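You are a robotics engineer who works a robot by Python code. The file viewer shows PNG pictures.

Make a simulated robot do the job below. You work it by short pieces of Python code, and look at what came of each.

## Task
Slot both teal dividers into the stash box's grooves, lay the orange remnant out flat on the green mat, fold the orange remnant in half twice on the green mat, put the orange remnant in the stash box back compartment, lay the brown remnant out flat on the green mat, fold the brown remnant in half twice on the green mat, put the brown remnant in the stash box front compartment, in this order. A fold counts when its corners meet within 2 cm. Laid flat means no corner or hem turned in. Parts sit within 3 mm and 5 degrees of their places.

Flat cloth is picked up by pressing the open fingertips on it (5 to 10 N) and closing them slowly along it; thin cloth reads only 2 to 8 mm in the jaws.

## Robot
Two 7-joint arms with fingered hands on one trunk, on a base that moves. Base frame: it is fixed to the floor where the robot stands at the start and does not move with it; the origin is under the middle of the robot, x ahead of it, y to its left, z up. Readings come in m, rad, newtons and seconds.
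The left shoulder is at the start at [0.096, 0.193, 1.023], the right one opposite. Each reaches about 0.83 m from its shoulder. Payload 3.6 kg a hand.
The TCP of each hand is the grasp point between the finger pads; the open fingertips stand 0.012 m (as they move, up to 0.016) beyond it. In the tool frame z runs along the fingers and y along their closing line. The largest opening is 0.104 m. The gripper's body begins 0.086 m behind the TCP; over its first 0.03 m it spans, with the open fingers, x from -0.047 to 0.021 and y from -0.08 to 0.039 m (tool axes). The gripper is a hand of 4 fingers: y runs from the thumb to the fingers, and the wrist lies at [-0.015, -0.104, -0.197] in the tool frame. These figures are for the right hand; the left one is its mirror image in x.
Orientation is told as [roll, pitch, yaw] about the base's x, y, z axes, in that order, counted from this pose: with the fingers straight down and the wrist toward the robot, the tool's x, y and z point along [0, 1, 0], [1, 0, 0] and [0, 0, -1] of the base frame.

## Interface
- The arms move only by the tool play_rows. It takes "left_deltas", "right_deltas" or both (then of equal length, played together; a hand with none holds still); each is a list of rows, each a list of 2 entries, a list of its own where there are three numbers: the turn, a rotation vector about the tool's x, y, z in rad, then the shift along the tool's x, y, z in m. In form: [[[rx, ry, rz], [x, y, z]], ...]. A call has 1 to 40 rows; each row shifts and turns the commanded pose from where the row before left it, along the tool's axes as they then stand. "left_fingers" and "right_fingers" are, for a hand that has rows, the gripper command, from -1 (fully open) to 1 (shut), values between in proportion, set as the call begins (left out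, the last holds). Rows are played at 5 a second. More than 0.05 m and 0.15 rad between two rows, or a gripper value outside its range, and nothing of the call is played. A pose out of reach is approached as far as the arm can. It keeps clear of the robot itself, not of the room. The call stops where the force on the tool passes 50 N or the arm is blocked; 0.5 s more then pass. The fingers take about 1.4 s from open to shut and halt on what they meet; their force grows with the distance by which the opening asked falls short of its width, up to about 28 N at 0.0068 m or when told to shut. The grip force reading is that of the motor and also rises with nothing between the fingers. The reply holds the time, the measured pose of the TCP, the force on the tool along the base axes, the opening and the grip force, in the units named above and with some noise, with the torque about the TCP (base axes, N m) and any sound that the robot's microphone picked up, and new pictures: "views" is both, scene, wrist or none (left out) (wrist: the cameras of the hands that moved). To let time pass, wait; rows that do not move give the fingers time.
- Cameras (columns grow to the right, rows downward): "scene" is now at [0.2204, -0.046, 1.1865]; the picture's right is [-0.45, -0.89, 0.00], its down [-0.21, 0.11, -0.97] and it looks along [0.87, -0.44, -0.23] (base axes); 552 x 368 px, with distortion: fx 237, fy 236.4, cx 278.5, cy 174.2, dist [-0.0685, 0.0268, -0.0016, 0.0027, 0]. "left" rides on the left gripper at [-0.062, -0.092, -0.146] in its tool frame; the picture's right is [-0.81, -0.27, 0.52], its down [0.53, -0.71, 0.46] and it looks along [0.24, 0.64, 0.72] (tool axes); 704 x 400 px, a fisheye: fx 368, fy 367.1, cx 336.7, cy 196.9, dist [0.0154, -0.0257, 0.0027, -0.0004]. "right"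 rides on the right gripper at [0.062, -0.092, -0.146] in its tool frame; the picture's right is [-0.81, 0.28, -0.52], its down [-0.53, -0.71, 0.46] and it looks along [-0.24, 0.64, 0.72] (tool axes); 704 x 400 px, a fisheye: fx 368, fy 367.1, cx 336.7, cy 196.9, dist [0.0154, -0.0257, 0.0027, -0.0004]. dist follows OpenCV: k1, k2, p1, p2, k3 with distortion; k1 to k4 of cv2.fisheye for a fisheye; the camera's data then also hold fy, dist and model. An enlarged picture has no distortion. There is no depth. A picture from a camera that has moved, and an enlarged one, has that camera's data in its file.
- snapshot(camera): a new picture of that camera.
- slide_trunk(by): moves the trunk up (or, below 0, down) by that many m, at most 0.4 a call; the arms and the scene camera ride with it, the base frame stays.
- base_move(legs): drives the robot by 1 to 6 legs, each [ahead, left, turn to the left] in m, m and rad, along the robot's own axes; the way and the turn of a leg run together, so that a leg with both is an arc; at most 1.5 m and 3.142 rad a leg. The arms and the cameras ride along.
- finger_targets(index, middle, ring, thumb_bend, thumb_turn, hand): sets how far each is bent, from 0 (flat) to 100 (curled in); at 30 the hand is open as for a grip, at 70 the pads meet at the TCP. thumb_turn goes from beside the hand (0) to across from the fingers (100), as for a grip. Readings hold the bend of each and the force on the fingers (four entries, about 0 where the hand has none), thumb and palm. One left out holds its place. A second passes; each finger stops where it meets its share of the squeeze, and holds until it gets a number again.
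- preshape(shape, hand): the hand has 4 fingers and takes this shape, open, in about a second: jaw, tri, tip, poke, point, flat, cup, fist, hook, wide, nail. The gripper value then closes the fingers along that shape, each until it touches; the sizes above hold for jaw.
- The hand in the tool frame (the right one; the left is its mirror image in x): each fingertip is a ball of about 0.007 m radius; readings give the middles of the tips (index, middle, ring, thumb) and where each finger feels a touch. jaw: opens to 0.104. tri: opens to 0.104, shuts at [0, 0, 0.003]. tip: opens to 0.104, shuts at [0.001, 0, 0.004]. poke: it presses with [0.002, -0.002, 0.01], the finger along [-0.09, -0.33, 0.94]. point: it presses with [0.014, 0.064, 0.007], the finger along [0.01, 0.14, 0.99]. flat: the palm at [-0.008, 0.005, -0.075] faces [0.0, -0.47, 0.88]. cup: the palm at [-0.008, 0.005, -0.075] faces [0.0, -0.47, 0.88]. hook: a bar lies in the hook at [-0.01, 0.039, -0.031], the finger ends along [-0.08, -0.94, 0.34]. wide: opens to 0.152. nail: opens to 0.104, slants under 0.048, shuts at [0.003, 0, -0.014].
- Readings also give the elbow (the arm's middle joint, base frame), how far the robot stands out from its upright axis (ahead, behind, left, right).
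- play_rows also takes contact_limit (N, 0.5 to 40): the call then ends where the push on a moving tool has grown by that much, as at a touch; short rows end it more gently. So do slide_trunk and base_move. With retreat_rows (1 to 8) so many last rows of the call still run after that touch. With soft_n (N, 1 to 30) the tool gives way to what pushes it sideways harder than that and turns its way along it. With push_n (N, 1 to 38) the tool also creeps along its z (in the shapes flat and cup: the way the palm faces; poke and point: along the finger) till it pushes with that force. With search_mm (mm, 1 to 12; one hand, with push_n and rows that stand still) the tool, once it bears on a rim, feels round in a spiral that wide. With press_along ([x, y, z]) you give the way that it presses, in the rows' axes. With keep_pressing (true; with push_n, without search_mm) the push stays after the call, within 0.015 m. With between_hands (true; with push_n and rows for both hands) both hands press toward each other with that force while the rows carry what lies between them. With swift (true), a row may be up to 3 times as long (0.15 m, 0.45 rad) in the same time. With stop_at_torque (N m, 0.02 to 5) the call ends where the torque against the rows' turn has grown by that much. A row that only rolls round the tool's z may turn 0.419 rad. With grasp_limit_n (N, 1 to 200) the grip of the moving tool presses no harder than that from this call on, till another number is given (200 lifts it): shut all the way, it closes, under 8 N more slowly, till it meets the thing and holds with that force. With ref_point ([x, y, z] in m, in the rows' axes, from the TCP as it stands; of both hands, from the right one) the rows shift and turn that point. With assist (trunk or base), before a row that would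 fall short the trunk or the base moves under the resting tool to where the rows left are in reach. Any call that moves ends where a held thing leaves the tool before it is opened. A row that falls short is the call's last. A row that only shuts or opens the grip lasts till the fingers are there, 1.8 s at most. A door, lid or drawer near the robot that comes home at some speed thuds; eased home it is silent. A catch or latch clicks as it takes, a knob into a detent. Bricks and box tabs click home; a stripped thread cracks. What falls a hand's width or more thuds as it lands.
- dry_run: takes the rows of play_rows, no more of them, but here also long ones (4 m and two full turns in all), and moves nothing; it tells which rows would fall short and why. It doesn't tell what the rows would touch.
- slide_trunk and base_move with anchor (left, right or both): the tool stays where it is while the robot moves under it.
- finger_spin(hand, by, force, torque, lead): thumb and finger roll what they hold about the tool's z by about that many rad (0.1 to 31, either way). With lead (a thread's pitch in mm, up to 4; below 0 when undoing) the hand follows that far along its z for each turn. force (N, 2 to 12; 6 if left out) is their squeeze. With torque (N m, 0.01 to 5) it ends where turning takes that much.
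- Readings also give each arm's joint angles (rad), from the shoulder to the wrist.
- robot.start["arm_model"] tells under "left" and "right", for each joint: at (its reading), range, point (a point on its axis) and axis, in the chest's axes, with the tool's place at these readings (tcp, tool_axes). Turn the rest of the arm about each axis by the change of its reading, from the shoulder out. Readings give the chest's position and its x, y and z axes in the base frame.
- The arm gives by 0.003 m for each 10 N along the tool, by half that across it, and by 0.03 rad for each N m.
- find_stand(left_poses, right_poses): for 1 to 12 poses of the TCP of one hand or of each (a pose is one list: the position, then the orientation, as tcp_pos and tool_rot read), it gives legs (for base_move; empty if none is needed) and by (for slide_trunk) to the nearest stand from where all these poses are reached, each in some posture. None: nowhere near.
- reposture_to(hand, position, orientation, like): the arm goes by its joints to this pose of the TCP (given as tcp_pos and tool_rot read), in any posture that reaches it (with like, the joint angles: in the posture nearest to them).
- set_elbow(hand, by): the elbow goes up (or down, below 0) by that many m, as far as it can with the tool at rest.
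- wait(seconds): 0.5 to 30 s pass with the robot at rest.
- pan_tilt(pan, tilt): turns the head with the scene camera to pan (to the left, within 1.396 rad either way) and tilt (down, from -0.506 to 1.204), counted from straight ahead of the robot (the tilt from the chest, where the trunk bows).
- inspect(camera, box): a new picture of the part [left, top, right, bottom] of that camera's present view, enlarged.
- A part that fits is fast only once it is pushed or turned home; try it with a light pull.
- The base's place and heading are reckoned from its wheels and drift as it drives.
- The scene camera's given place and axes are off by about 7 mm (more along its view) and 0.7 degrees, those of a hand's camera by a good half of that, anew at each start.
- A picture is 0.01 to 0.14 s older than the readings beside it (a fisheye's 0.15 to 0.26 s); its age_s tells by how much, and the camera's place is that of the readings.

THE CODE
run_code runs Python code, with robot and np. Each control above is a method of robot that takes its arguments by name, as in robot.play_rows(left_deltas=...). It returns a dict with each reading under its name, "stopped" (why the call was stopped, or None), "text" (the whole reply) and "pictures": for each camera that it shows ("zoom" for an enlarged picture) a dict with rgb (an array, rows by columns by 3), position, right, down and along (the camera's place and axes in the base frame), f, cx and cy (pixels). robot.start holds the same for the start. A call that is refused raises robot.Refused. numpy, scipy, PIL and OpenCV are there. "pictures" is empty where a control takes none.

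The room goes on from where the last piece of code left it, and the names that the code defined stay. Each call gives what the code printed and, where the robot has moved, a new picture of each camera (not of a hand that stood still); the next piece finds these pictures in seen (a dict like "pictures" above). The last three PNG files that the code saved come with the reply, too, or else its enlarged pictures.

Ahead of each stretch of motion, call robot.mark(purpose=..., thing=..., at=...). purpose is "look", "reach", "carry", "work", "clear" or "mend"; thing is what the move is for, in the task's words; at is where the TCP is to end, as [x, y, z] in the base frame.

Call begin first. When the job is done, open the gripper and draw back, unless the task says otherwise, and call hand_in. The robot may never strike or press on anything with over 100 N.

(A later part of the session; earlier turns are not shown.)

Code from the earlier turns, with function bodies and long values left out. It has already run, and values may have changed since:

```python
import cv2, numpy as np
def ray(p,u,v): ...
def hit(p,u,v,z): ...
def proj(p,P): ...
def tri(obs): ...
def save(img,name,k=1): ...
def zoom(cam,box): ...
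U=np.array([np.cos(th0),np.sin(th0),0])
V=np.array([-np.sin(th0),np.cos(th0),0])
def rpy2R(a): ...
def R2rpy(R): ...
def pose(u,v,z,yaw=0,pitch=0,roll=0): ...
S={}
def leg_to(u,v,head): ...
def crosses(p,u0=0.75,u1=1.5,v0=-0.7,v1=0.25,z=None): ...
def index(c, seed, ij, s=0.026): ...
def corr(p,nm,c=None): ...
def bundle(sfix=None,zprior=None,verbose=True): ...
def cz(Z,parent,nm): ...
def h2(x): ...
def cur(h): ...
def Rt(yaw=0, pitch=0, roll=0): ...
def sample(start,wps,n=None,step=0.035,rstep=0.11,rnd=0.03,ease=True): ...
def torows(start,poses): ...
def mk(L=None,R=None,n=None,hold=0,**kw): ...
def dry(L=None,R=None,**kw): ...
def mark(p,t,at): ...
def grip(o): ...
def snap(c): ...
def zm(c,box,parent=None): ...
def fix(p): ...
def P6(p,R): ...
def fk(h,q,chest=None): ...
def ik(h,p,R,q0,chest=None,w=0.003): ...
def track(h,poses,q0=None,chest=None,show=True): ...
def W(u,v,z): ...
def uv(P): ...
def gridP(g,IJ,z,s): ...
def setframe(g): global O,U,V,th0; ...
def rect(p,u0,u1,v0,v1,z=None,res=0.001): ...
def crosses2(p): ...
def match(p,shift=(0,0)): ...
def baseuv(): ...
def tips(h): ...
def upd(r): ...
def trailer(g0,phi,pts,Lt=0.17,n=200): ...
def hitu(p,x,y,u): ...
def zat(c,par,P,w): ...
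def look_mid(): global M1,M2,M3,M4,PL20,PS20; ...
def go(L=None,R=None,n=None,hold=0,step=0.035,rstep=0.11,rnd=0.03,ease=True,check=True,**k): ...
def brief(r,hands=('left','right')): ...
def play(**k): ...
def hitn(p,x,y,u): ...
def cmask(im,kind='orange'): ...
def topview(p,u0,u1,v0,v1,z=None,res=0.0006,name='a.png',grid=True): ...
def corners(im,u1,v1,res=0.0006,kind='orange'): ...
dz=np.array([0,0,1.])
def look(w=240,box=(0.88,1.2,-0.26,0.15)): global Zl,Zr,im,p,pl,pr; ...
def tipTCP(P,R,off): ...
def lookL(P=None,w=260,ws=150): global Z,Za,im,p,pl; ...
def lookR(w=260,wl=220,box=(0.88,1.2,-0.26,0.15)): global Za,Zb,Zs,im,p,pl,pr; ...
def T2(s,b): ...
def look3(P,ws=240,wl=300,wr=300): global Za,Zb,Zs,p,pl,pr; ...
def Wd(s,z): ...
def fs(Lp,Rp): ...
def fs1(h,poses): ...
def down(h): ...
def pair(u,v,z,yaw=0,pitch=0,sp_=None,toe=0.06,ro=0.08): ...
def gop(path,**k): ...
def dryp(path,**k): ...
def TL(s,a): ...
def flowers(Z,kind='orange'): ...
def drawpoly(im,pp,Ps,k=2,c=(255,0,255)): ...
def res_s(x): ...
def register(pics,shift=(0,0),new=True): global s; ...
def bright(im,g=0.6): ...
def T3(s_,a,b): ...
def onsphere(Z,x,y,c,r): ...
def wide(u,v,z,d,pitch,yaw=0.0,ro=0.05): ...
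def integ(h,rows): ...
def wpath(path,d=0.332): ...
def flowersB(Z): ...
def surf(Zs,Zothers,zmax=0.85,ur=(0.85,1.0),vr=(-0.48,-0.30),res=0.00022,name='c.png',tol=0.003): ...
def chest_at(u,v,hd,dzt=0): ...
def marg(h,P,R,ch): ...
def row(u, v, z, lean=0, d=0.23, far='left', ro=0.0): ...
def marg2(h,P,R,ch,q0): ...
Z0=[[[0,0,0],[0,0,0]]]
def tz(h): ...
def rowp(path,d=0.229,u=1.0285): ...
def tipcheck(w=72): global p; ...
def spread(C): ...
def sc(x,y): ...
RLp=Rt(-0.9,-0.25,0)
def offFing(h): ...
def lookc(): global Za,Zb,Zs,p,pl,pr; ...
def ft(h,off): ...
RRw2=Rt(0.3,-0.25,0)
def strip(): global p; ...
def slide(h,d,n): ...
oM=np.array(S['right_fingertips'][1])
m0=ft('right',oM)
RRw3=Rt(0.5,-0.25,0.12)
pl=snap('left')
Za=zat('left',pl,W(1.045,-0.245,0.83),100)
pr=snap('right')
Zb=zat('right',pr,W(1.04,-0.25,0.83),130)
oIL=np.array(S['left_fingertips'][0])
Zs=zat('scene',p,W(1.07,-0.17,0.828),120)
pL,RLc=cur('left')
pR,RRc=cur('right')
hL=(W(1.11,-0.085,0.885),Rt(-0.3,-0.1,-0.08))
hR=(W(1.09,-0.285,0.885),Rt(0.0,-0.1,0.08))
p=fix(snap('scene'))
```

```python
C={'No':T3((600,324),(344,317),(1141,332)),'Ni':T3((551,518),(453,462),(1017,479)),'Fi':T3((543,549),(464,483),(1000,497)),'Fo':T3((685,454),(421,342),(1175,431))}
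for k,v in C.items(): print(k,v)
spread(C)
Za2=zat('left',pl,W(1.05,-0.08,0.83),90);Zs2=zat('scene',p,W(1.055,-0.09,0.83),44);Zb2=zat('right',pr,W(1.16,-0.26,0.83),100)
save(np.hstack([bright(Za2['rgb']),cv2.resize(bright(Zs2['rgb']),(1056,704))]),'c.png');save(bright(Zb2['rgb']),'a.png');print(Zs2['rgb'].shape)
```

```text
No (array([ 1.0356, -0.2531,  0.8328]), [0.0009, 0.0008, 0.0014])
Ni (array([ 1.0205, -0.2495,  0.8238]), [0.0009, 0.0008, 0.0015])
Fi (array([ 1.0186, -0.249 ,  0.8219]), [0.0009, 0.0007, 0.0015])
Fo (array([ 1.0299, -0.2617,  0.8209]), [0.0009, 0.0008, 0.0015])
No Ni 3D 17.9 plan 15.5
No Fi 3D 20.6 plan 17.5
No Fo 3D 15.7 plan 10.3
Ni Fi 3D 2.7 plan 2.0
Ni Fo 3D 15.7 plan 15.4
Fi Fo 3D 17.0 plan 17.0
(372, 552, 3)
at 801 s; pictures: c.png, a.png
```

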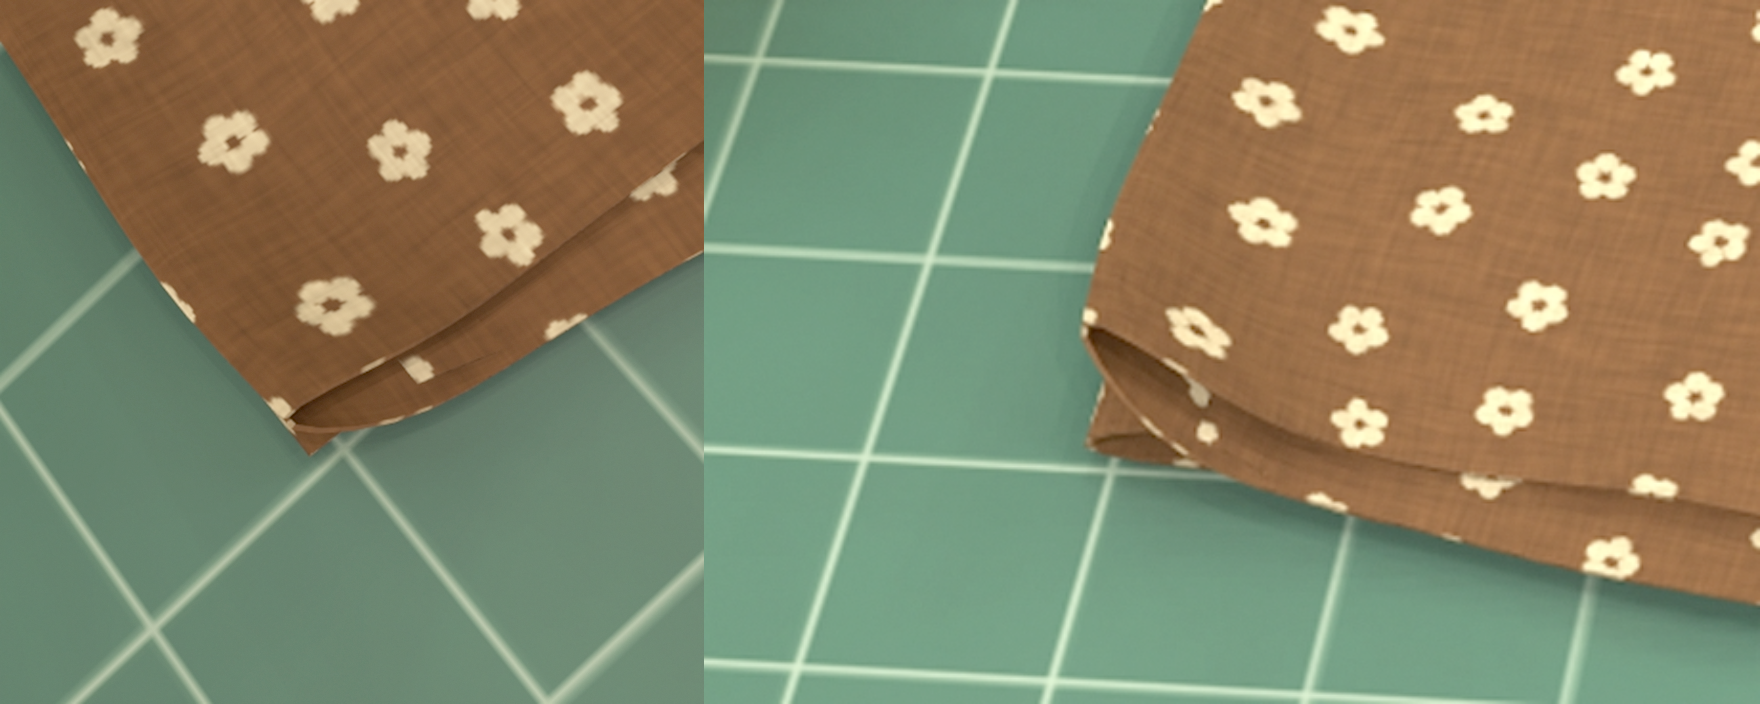

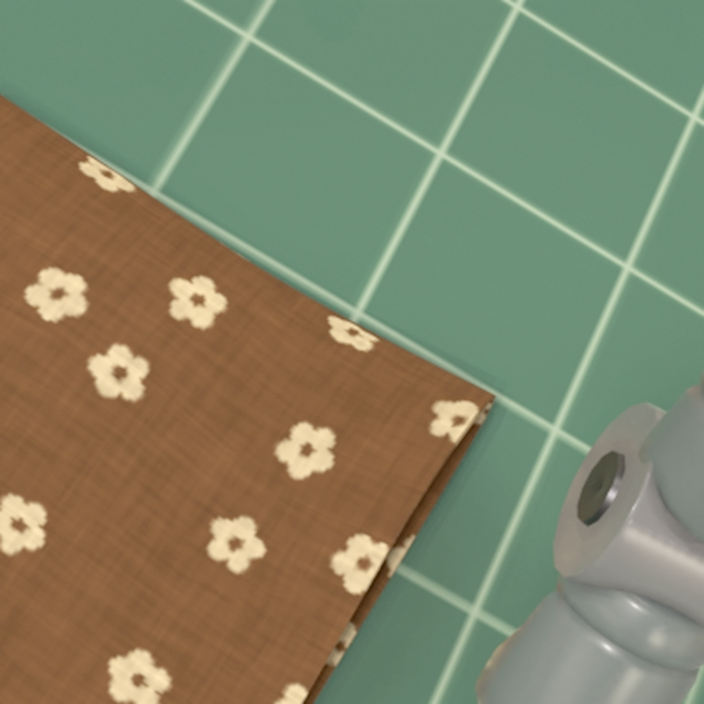

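```python
def sc(x,y): return ((x-704+0.5)*552/1056-0.5,(y+0.5)*372/704-0.5)
for nm,s_,b in (('top crease',(1086,330),(291,424)),('bottom crease',(1090,444),(308,455))):
    X,e=tri([(Zs2,*sc(*s_)),(Za2,*b)]);print(nm,uv(X),e)
oFR=offFing('right');print(oFR)
mark('mend','brown remnant',tipTCP(W(1.06,-0.238,0.831),RRw2,oFR))
r=go(R=[(tipTCP(W(1.124,-0.242,0.85),RRw2,oFR),RRw2),(tipTCP(W(1.121,-0.240,0.8338),RRw2,oFR),RRw2)],rnd=0.005,step=0.02,hold=1);f0=ft('right',oFR);print(f0)
def strip():
    global p
    p=fix(snap('scene'));Z=zat('scene',p,W(1.03,-0.21,0.826),90);return rect(Z,0.985,1.06,-0.28,-0.13,0.825,0.00015)
ims=[strip()]
z1=0.8324
rows=slide('right',-0.004*U+(z1-f0[2])*dz,2)+slide('right',-0.05*U-0.0016*dz,20)
r=play(right_deltas=rows);print(ft('right',oFR));ims.append(strip())
save(np.vstack(ims[-2:]),'c.png')
```

```text
top crease [ 1.049  -0.0777  0.8426] [0.0006, 0.0006]
bottom crease [ 1.0488 -0.074   0.823 ] [0.0008, 0.0008]
[-0.0001  0.0212  0.0042]
t 802.4 stopped None
right [ 1.1031 -0.2477  0.8431] F [0.1, 0.5, 0.2] open 0.0277 gf 0.1 ff [0.0, 0.0, 0.0, 0.0, 0.0, 0.1] elb [ 0.91 -0.52  1.08] q [ 1.75  0.38 -1.51  1.51  0.99 -1.25  0.9 ]
>> ['stops so far: 1, the hardest at 62 N']
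[ 1.1218 -0.2422  0.8338]
t 807.2 stopped None
right [ 1.0485 -0.248   0.838 ] F [0.3, -0.4, 1.9] open 0.0287 gf 0.1 ff [0.1, 0.0, 0.1, 0.0, 0.0, 0.1] elb [ 0.9  -0.55  1.08] q [ 1.71  0.46 -1.52  1.76  0.91 -1.33  1.06]
>> ['stops so far: 1, the hardest at 62 N']
[ 1.0673 -0.2424  0.8287]
at 807 s; pictures: scene, right, c.png
```

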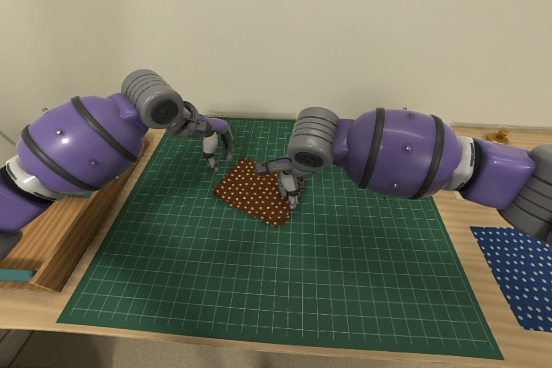

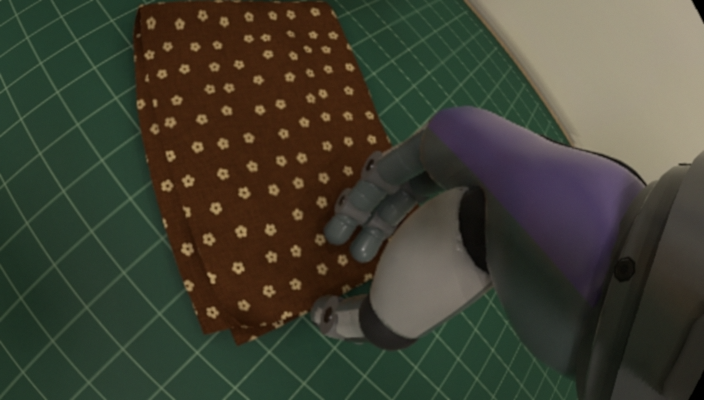

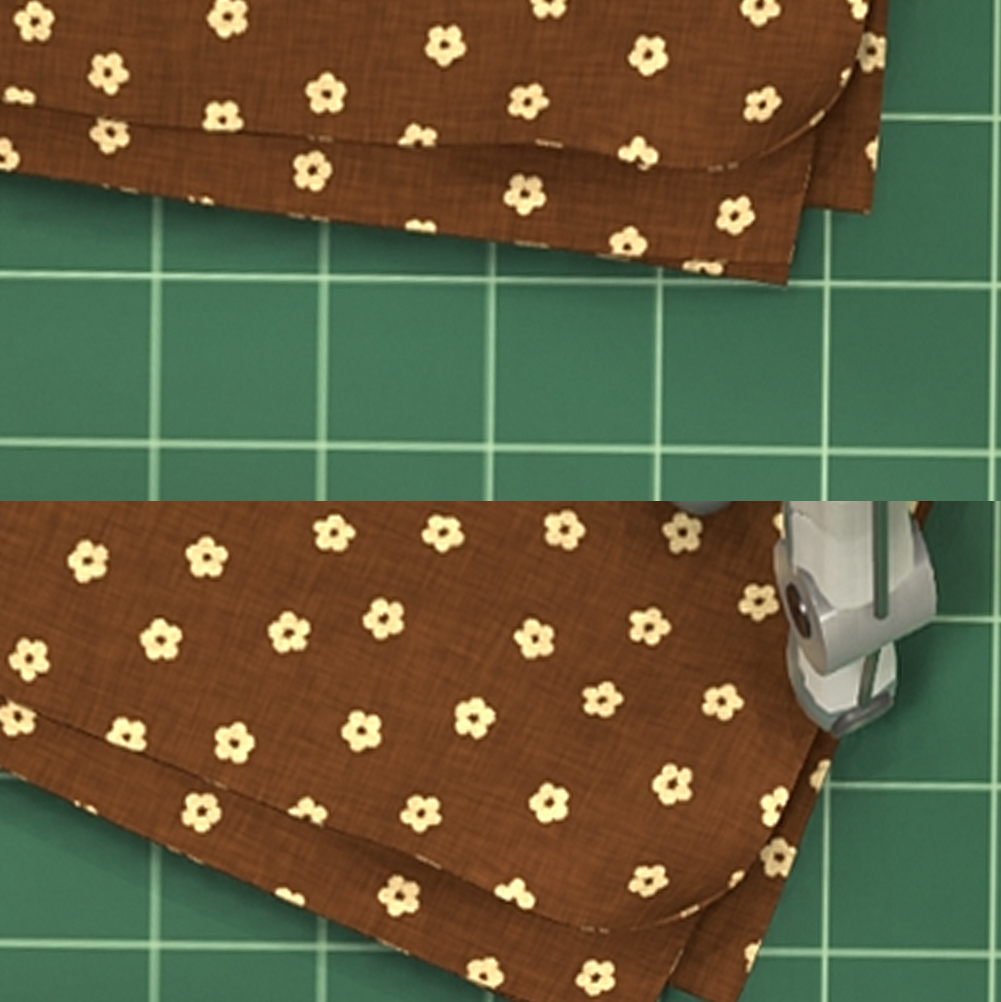

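```python
pR,RRc=cur('right');psi=-0.42
Rk=Rt(psi,0,0.03)
mark('mend','brown remnant',W(1.045,-0.235,0.86))
r=go(R=[(pR+0.016*dz,RRc),(W(1.045,-0.235,0.862),Rk)],rnd=0.006,right_fingers=grip(0.024),hold=1)
p=fix(snap('scene'));im=topview(p,0.94,1.22,-0.32,-0.02,name='top.png',res=0.0003,z=0.826)
look3(W(0.99,-0.23,0.826),ws=60,wl=90,wr=130)
```

```text
t 809.6 stopped None
right [ 1.0447 -0.2351  0.8621] F [0.0, 0.3, -0.6] open 0.0229 gf 0.0 ff [0.0, 0.1, 0.0, 0.0, 0.1, 0.0] elb [ 0.91 -0.5   1.06] q [ 1.67  0.3  -1.53  1.86  0.58 -1.81  1.89]
>> ['stops so far: 1, the hardest at 62 N']
at 810 s; pictures: scene, right, top.png, a.png, b.png
```

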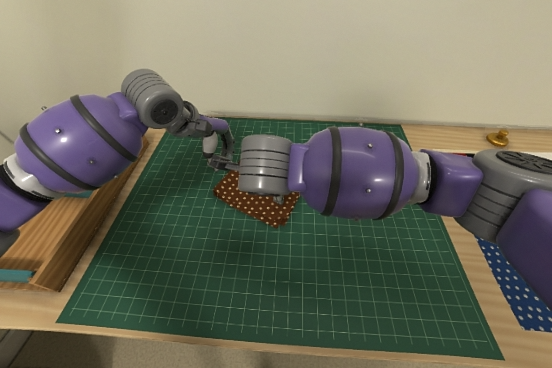

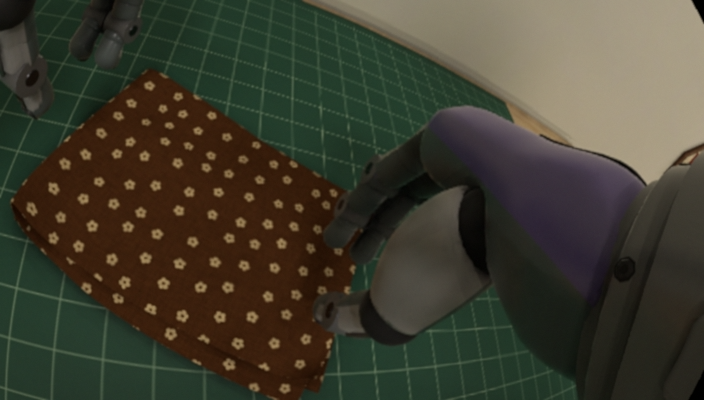

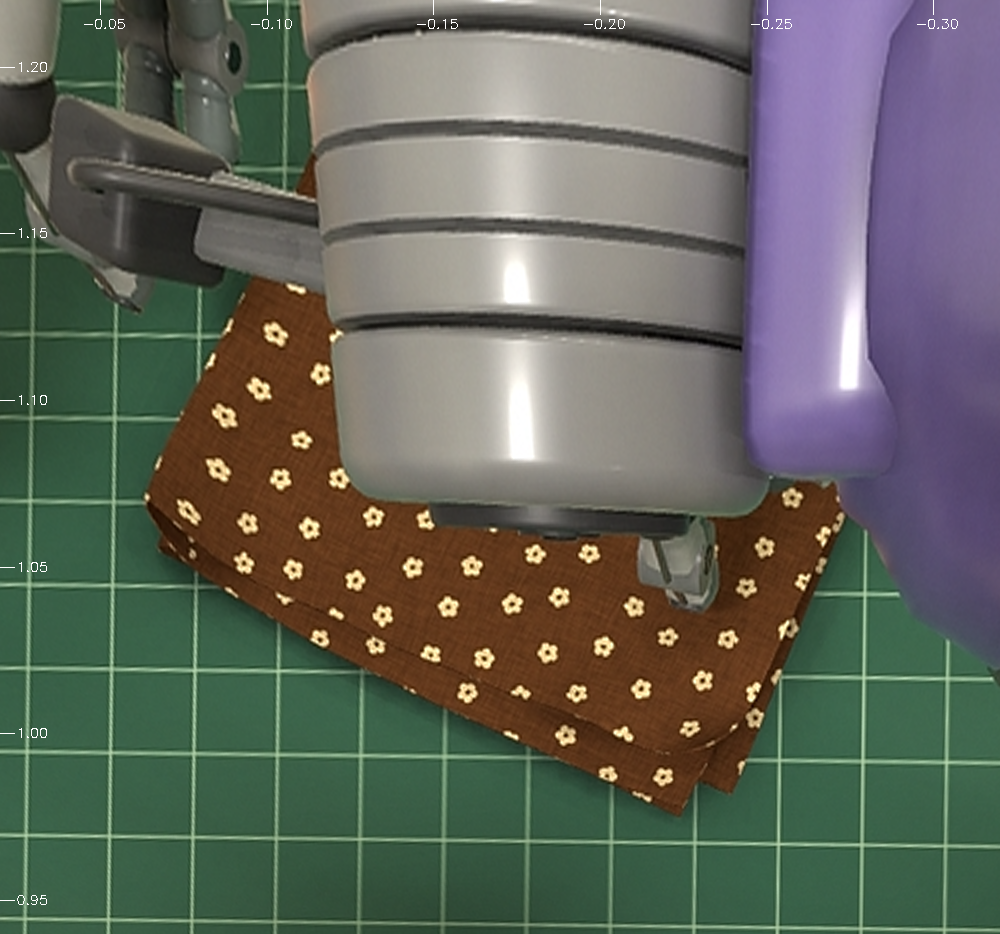

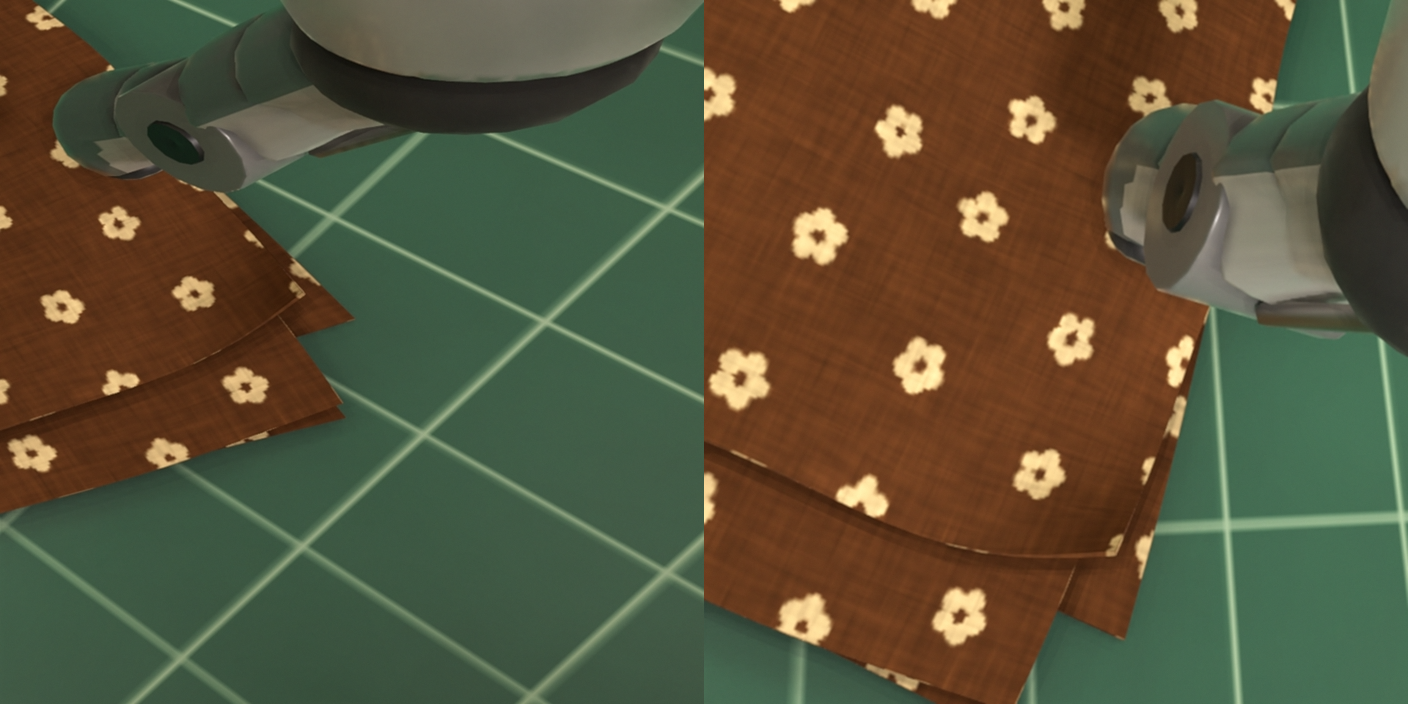

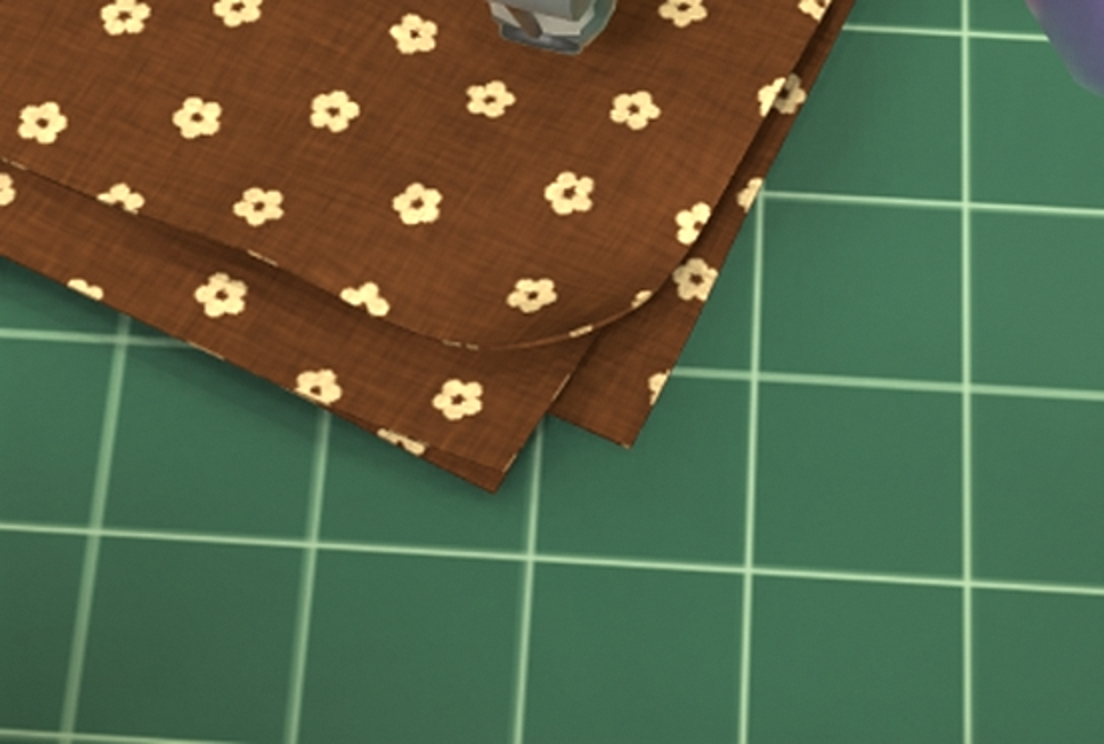

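```python
C0={'No':TL((578,337),(304,293)),'Ni':TL((504,473),(342,402)),'Fi':TL((495,492),(344,417)),'Fo':TL((631,447),(353,319))};print(C0);spread(C0)
Pk=W(1.048,-0.2305,0.8335)
mark('mend','brown remnant',Pk)
r=go(R=[(Pk+0.008*dz,Rk),(Pk,Rk)],n=5,rnd=0.003,contact_limit=2.5)
r=play(right_deltas=Z0*4,push_n=3);tips('right')
r=play(right_deltas=Z0*10,push_n=3,right_fingers=1,grasp_limit_n=5);tips('right')
pR,RRc=cur('right')
r=go(R=[(pR+0.013*dz,RRc)],n=4,hold=1,contact_limit=12);tips('right')
look3(W(1.02,-0.23,0.83),ws=80,wl=140,wr=200)
```

```text
{'No': (array([ 0.9916, -0.2327,  0.8333]), [0.0002, 0.0002]), 'Ni': (array([ 0.9783, -0.2246,  0.8242]), [0.0003, 0.0003]), 'Fi': (array([ 0.9767, -0.2236,  0.8224]), [0.0004, 0.0004]), 'Fo': (array([ 0.9838, -0.2392,  0.8215]), [0.0004, 0.0004])}
No Ni 3D 18.0 plan 15.6
No Fi 3D 20.6 plan 17.5
No Fo 3D 15.6 plan 10.2
Ni Fi 3D 2.6 plan 1.9
Ni Fo 3D 15.8 plan 15.6
Fi Fo 3D 17.2 plan 17.1
t 811.7 stopped stopped in row 5 (right hand): the force on the tool changed by as much as was asked; the commanded pose now lies on the row's line, as far along as the tool got
right [ 1.0473 -0.229   0.8347] F [-0.8, -0.7, 1.1] open 0.023 gf 0.1 ff [0.1, 0.0, 0.1, 0.1, 0.0, 0.0] elb [ 0.9  -0.49  1.04] q [ 1.62  0.28 -1.56  1.8   0.53 -1.76  1.9 ]
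>> ['stops so far: 1, the hardest at 62 N']
t 813.0 stopped None
right [ 1.0484 -0.2305  0.8343] F [0.6, -0.3, 2.5] open 0.0267 gf 5.4 ff [0.0, 0.1, 0.0, 0.0, 0.0, 0.0] elb [ 0.9  -0.49  1.04] q [ 1.62  0.28 -1.56  1.8   0.52 -1.76  1.9 ]
>> ['stops so far: 1, the hardest at 62 N']
tips uv [[1.0693, -0.2294, 0.8304], [1.062, -0.2467, 0.8297], [1.0312, -0.2529, 0.8888], [1.0297, -0.2219, 0.8326]]
t 815.2 stopped None
right [ 1.0478 -0.2306  0.8346] F [-0.1, -0.6, 4.4] open 0.0112 gf 4.4 ff [0.1, 0.0, 0.0, 0.1, 0.1, 0.0] elb [ 0.9  -0.49  1.04] q [ 1.62  0.28 -1.56  1.79  0.52 -1.76  1.9 ]
>> ['stops so far: 1, the hardest at 62 N']
tips uv [[1.0601, -0.2271, 0.8324], [1.0539, -0.2421, 0.8314], [1.0333, -0.2537, 0.8983], [1.039, -0.2256, 0.8335]]
t 816.8 stopped None
right [ 1.0483 -0.2291  0.8448] F [0.9, 0.3, -0.1] open 0.0072 gf 4.9 ff [0.0, 0.0, 0.1, 0.0, 0.0, 0.0] elb [ 0.9  -0.49  1.05] q [ 1.64  0.28 -1.54  1.81  0.54 -1.78  1.89]
>> ['stops so far: 1, the hardest at 62 N']
tips uv [[1.0589, -0.2241, 0.8415], [1.0514, -0.2395, 0.8422], [1.0339, -0.2522, 0.9085], [1.0421, -0.2252, 0.844]]
at 817 s; pictures: scene, right, a.png, b.png
```

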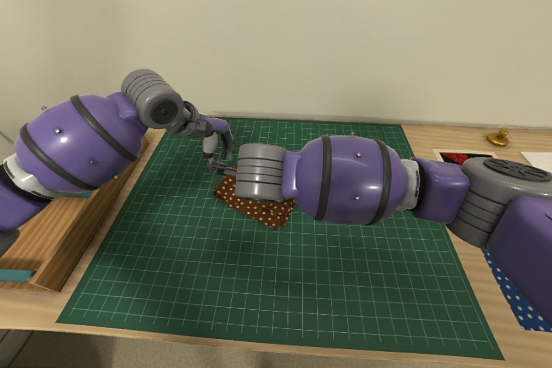

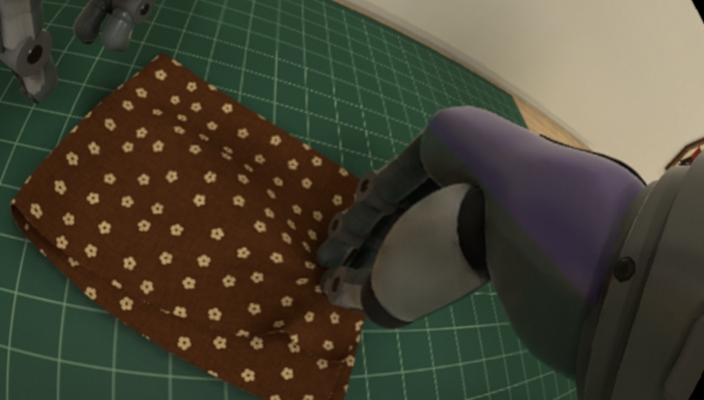

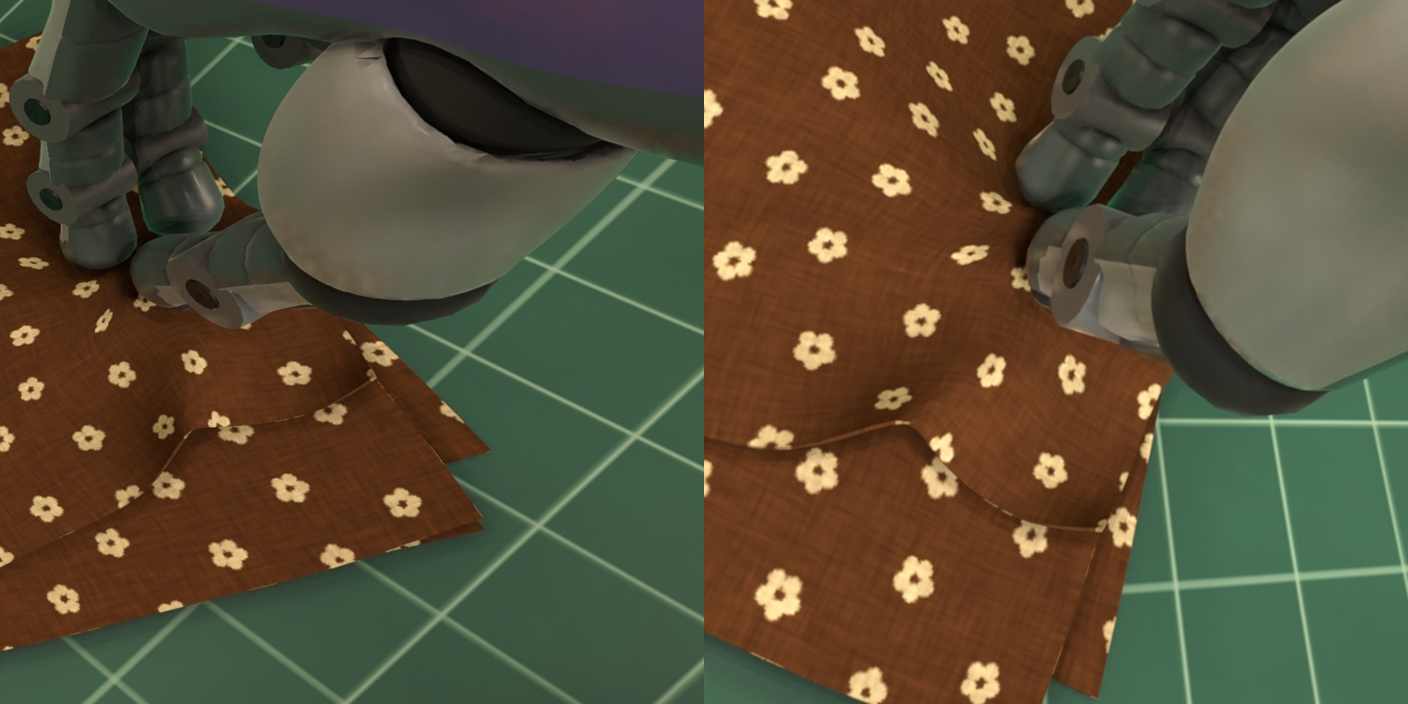

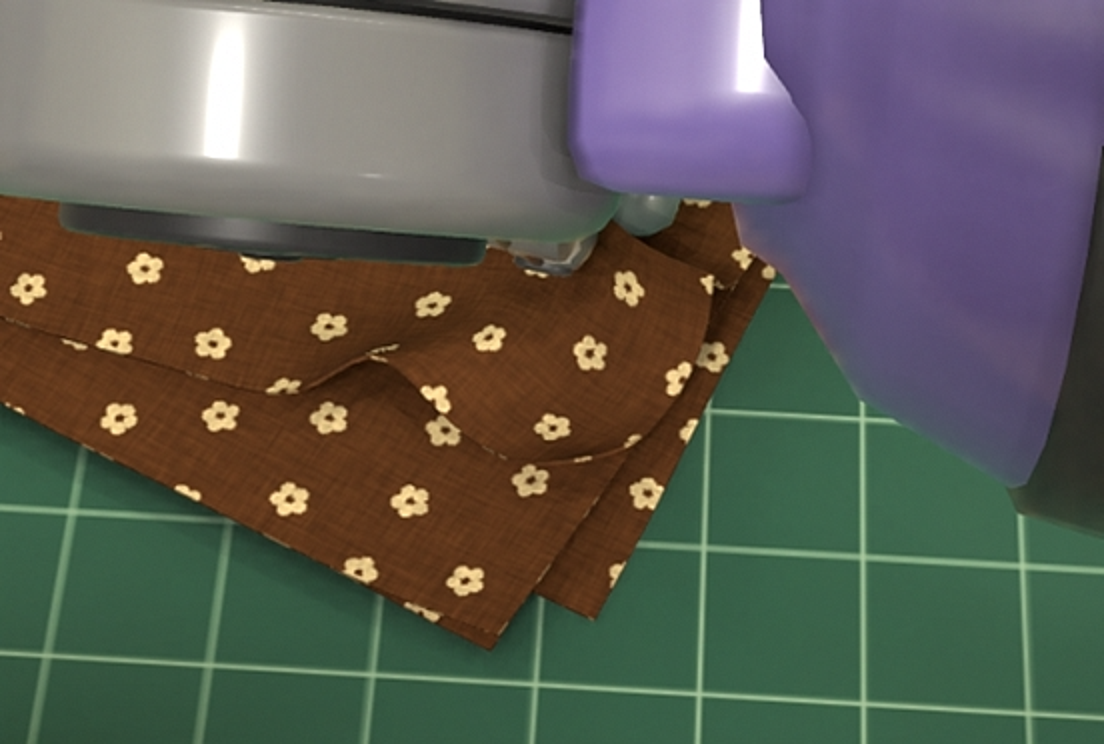

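```python
e1=0.927*U-0.375*V;e2=0.375*U+0.927*V
pR,RRc=cur('right')
r=go(R=[(pR-0.014*e1,RRc)],n=4,hold=1);tips('right')
look3(W(1.02,-0.23,0.83),ws=80,wl=140,wr=200)
```

```text
t 818.8 stopped None
right [ 1.0354 -0.2246  0.846 ] F [-0.1, 0.2, 0.6] open 0.0046 gf 5.4 ff [0.0, 0.1, 0.0, 0.0, 0.1, 0.0] elb [ 0.9  -0.49  1.04] q [ 1.62  0.26 -1.54  1.84  0.53 -1.82  1.92]
>> ['stops so far: 1, the hardest at 62 N']
tips uv [[1.0442, -0.2197, 0.8437], [1.0374, -0.235, 0.8432], [1.021, -0.2477, 0.9097], [1.0298, -0.2213, 0.845]]
at 819 s; pictures: scene, right, a.png, b.png
```

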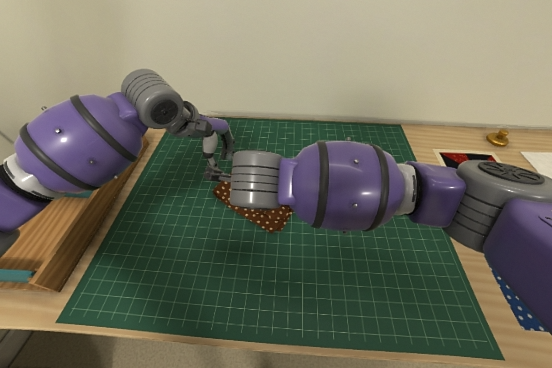

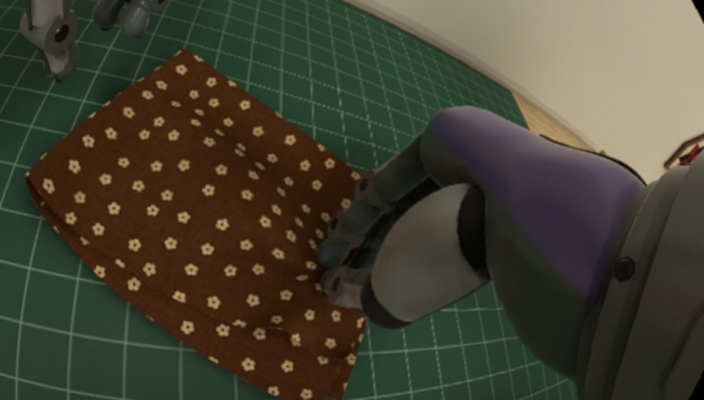

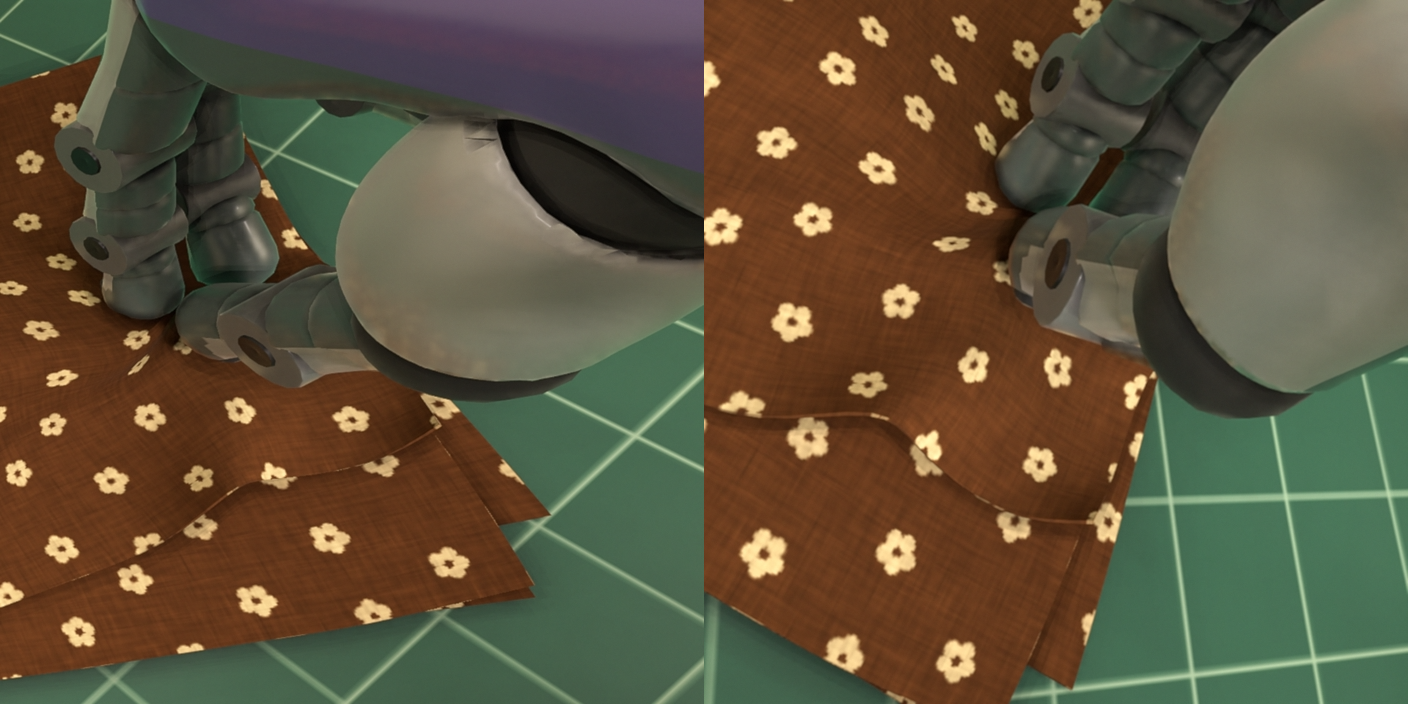

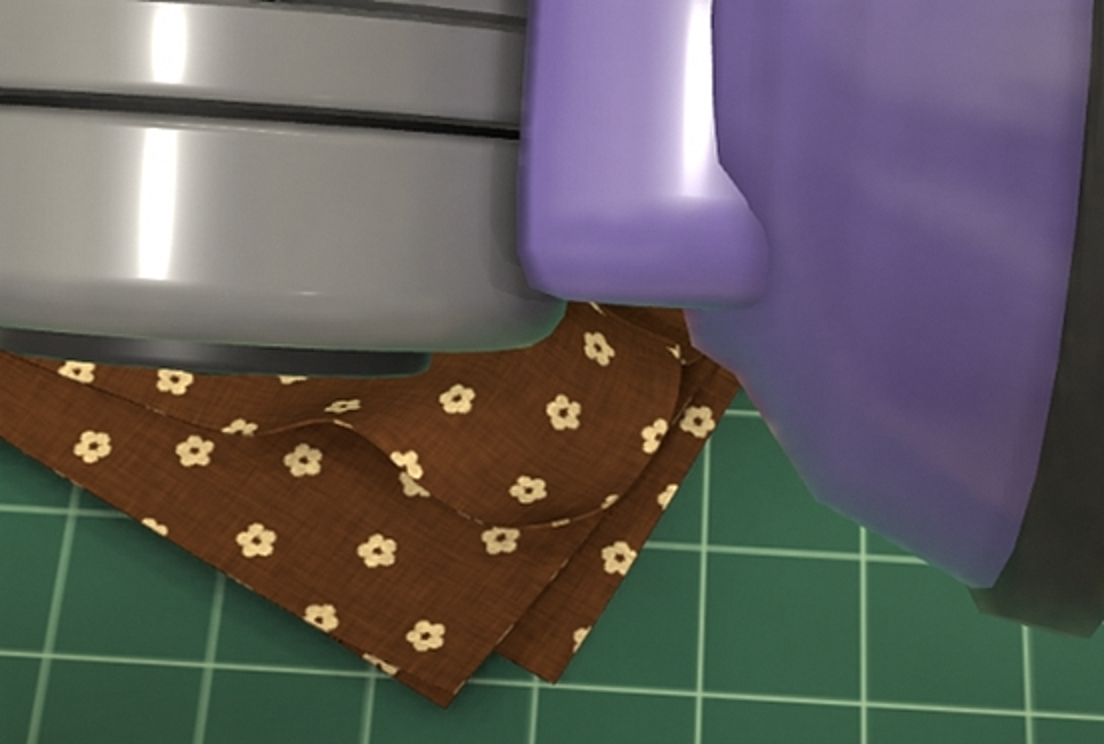

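```python
p=fix(snap('scene'));im=topview(p,0.94,1.12,-0.30,-0.02,name='top.png',res=0.00025,z=0.825)
oTs=np.array([0,-0.008,0.003])
for yaw,pit in ((-1.3,0.6),(-1.5,0.6),(-1.7,0.55),(-1.9,0.5)):
    Rq=Rt(yaw,pit,0);Pq=tipTCP(W(0.999,-0.160,0.838),Rq,oTs)
    L=[(W(1.06,-0.05,0.885),Rt(-0.9,0.3,0)),(Pq+0.05*V+0.03*dz,Rq),(Pq+0.012*dz,Rq),(Pq,Rq)]
    print(yaw,pit,robot.dry_run(**mk(L=L))['text'][:260])
```

```text
-1.3 0.6 every row is in reach
left fingertips at the last pose, as now bent (base frame): [[0.74, -0.692, 0.854], [0.757, -0.697, 0.854], [0.789, -0.647, 0.887], [0.759, -0.66, 0.83]]
-1.5 0.6 every row is in reach
left fingertips at the last pose, as now bent (base frame): [[0.737, -0.689, 0.854], [0.752, -0.697, 0.854], [0.794, -0.655, 0.887], [0.762, -0.661, 0.83]]
-1.7 0.55 every row is in reach
left fingertips at the last pose, as now bent (base frame): [[0.733, -0.685, 0.853], [0.747, -0.697, 0.853], [0.794, -0.664, 0.889], [0.764, -0.662, 0.831]]
-1.9 0.5 every row is in reach
left fingertips at the last pose, as now bent (base frame): [[0.73, -0.68, 0.851], [0.742, -0.694, 0.851], [0.793, -0.673, 0.89], [0.766, -0.664, 0.831]]
at 819 s; pictures: scene, top.png
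```

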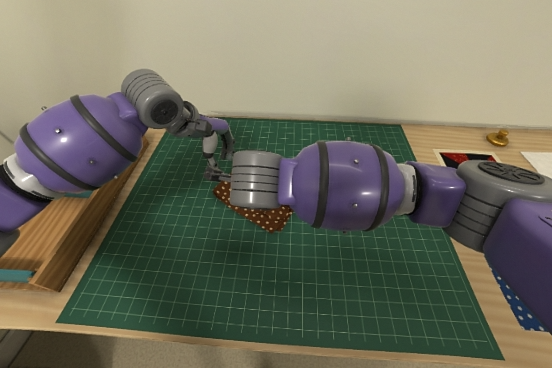

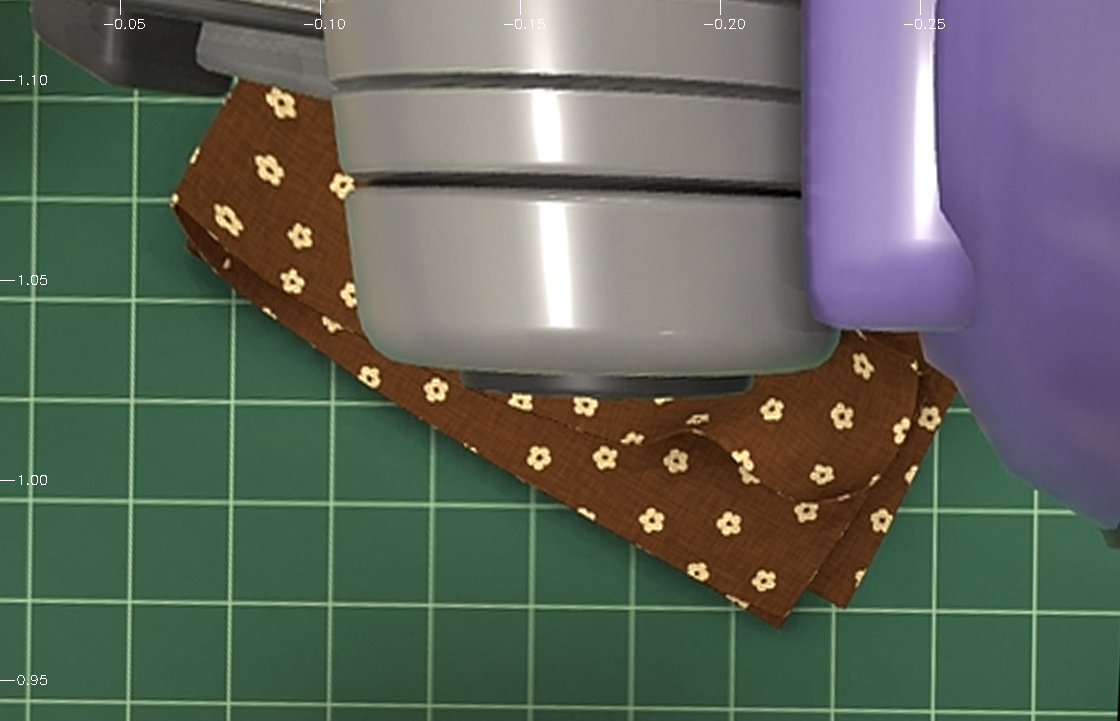

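```python
Rq=Rt(-1.7,0.6,0);Pq=tipTCP(W(0.9905,-0.173,0.840),Rq,oTs)
L=[(W(1.07,-0.04,0.885),Rt(-0.9,0.35,0)),(Pq+0.06*V+0.02*U+0.022*dz,Rq),(Pq+0.004*dz,Rq)]
mark('mend','brown remnant',Pq)
r=go(L=L,rnd=0.015,left_fingers=1,grasp_limit_n=7,hold=1);tips('left')
p=fix(snap('scene'));Zs=zat('scene',p,W(1.0,-0.19,0.83),90);save(Zs['rgb'],'b.png',2)
pr=snap('right');save(bright(pr['rgb']),'a.png')
```

```text
t 823.5 stopped None
left [ 0.9894 -0.1787  0.8528] F [-0.2, 0.0, 0.4] open 0.0002 gf 6.5 ff [0.1, 0.0, 0.1, 0.1, 0.0, 0.1] elb [0.77 0.14 0.98] q [ 1.04  0.72 -0.74  1.56  2.09 -1.2  -1.44]
>> ['stops so far: 1, the hardest at 62 N']
tips uv [[0.9795, -0.1835, 0.8524], [0.9976, -0.1856, 0.8525], [1.02, -0.1415, 0.9053], [0.9895, -0.1776, 0.8485]]
at 824 s; pictures: scene, left, b.png, a.png
```

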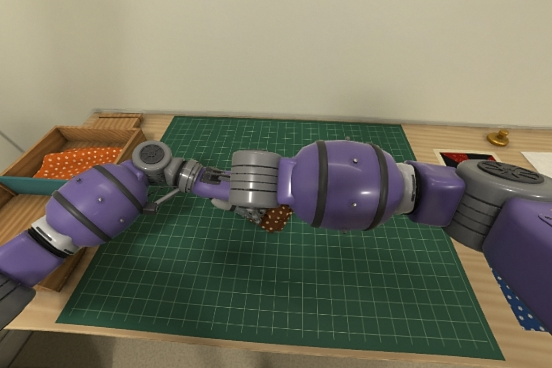

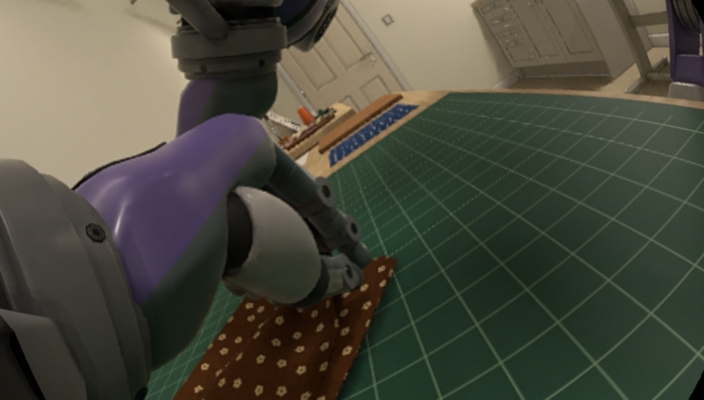

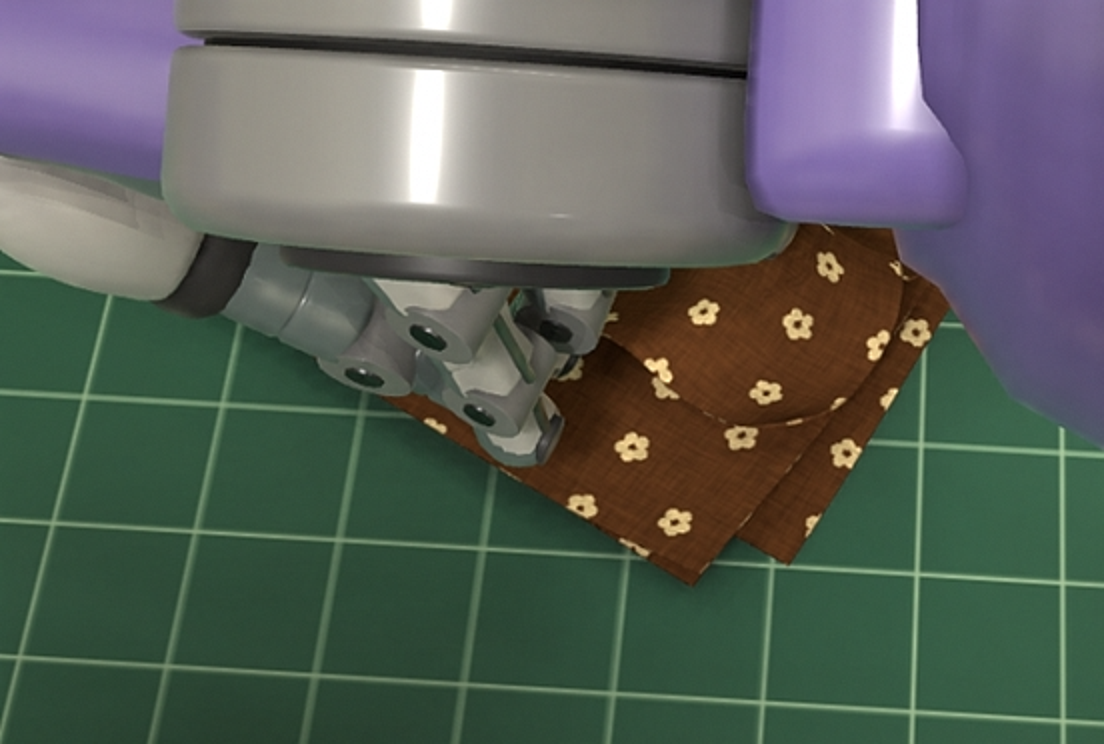

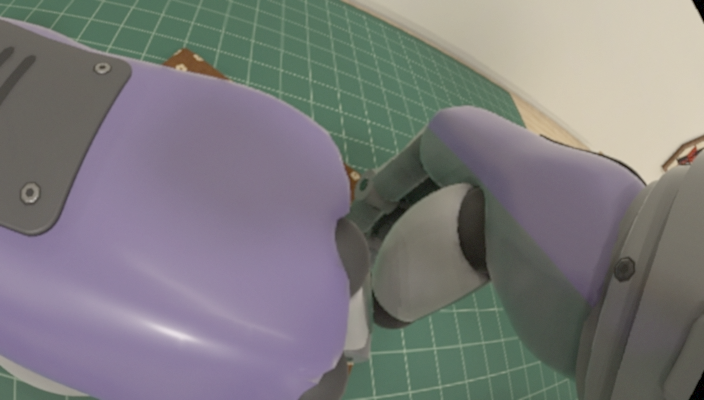

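```python
oT=np.array(S['left_fingertips'][3])
Pq=tipTCP(W(1.0015,-0.1615,0.8315),Rq,oT)
r=go(L=[(Pq+0.010*dz,Rq),(Pq,Rq)],n=6,rnd=0.003,contact_limit=3)
r=play(left_deltas=Z0*5,push_n=4,press_along=down('left'),keep_pressing=True);tips('left')
def lk():
    global p,Zs
    p=fix(snap('scene'));Zs=zat('scene',p,W(1.0,-0.20,0.83),80);return cv2.resize(Zs['rgb'],None,fx=1.5,fy=1.5,interpolation=cv2.INTER_CUBIC)
i0=lk()
e1=0.90*U-0.436*V
pR,RRc=cur('right')
r=go(R=[(pR-0.012*e1-0.002*dz,RRc)],n=4,hold=1,contact_limit=3);tips('right')
i1=lk();save(np.vstack([i0,i1]),'b.png')
pl=snap('left');save(bright(pl['rgb']),'a.png')
```

```text
t 825.3 stopped None
left [ 1.0025 -0.1618  0.8354] F [0.6, -0.4, 0.2] open 0.0002 gf 7.2 ff [0.0, 0.0, 0.1, 0.0, 0.0, 0.0] elb [0.77 0.14 0.97] q [ 1.04  0.7  -0.73  1.45  2.11 -1.25 -1.52]
>> ['stops so far: 1, the hardest at 62 N']
t 826.4 stopped None
left [ 1.0031 -0.1622  0.8345] F [0.1, 0.3, 3.1] open 0.0002 gf 6.9 ff [0.0, 0.0, 0.0, 0.0, 0.0, 0.0] elb [0.77 0.14 0.97] q [ 1.04  0.7  -0.73  1.44  2.11 -1.25 -1.52]
>> ['stops so far: 1, the hardest at 62 N']
tips uv [[0.9933, -0.1671, 0.8341], [1.0114, -0.1691, 0.8342], [1.0334, -0.1246, 0.8869], [1.002, -0.1617, 0.8316]]
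t 827.7 stopped None
right [ 1.024  -0.2185  0.8448] F [0.1, -0.2, -0.3] open 0.0046 gf 4.7 ff [0.0, 0.1, 0.0, 0.1, 0.1, 0.0] elb [ 0.9  -0.48  1.04] q [ 1.61  0.24 -1.55  1.86  0.52 -1.86  1.93]
>> ['stops so far: 1, the hardest at 62 N']
tips uv [[1.0328, -0.2137, 0.8424], [1.0259, -0.229, 0.8421], [1.0094, -0.2412, 0.9086], [1.0183, -0.2153, 0.8438]]
at 828 s; pictures: scene, right, left, b.png, a.png
```

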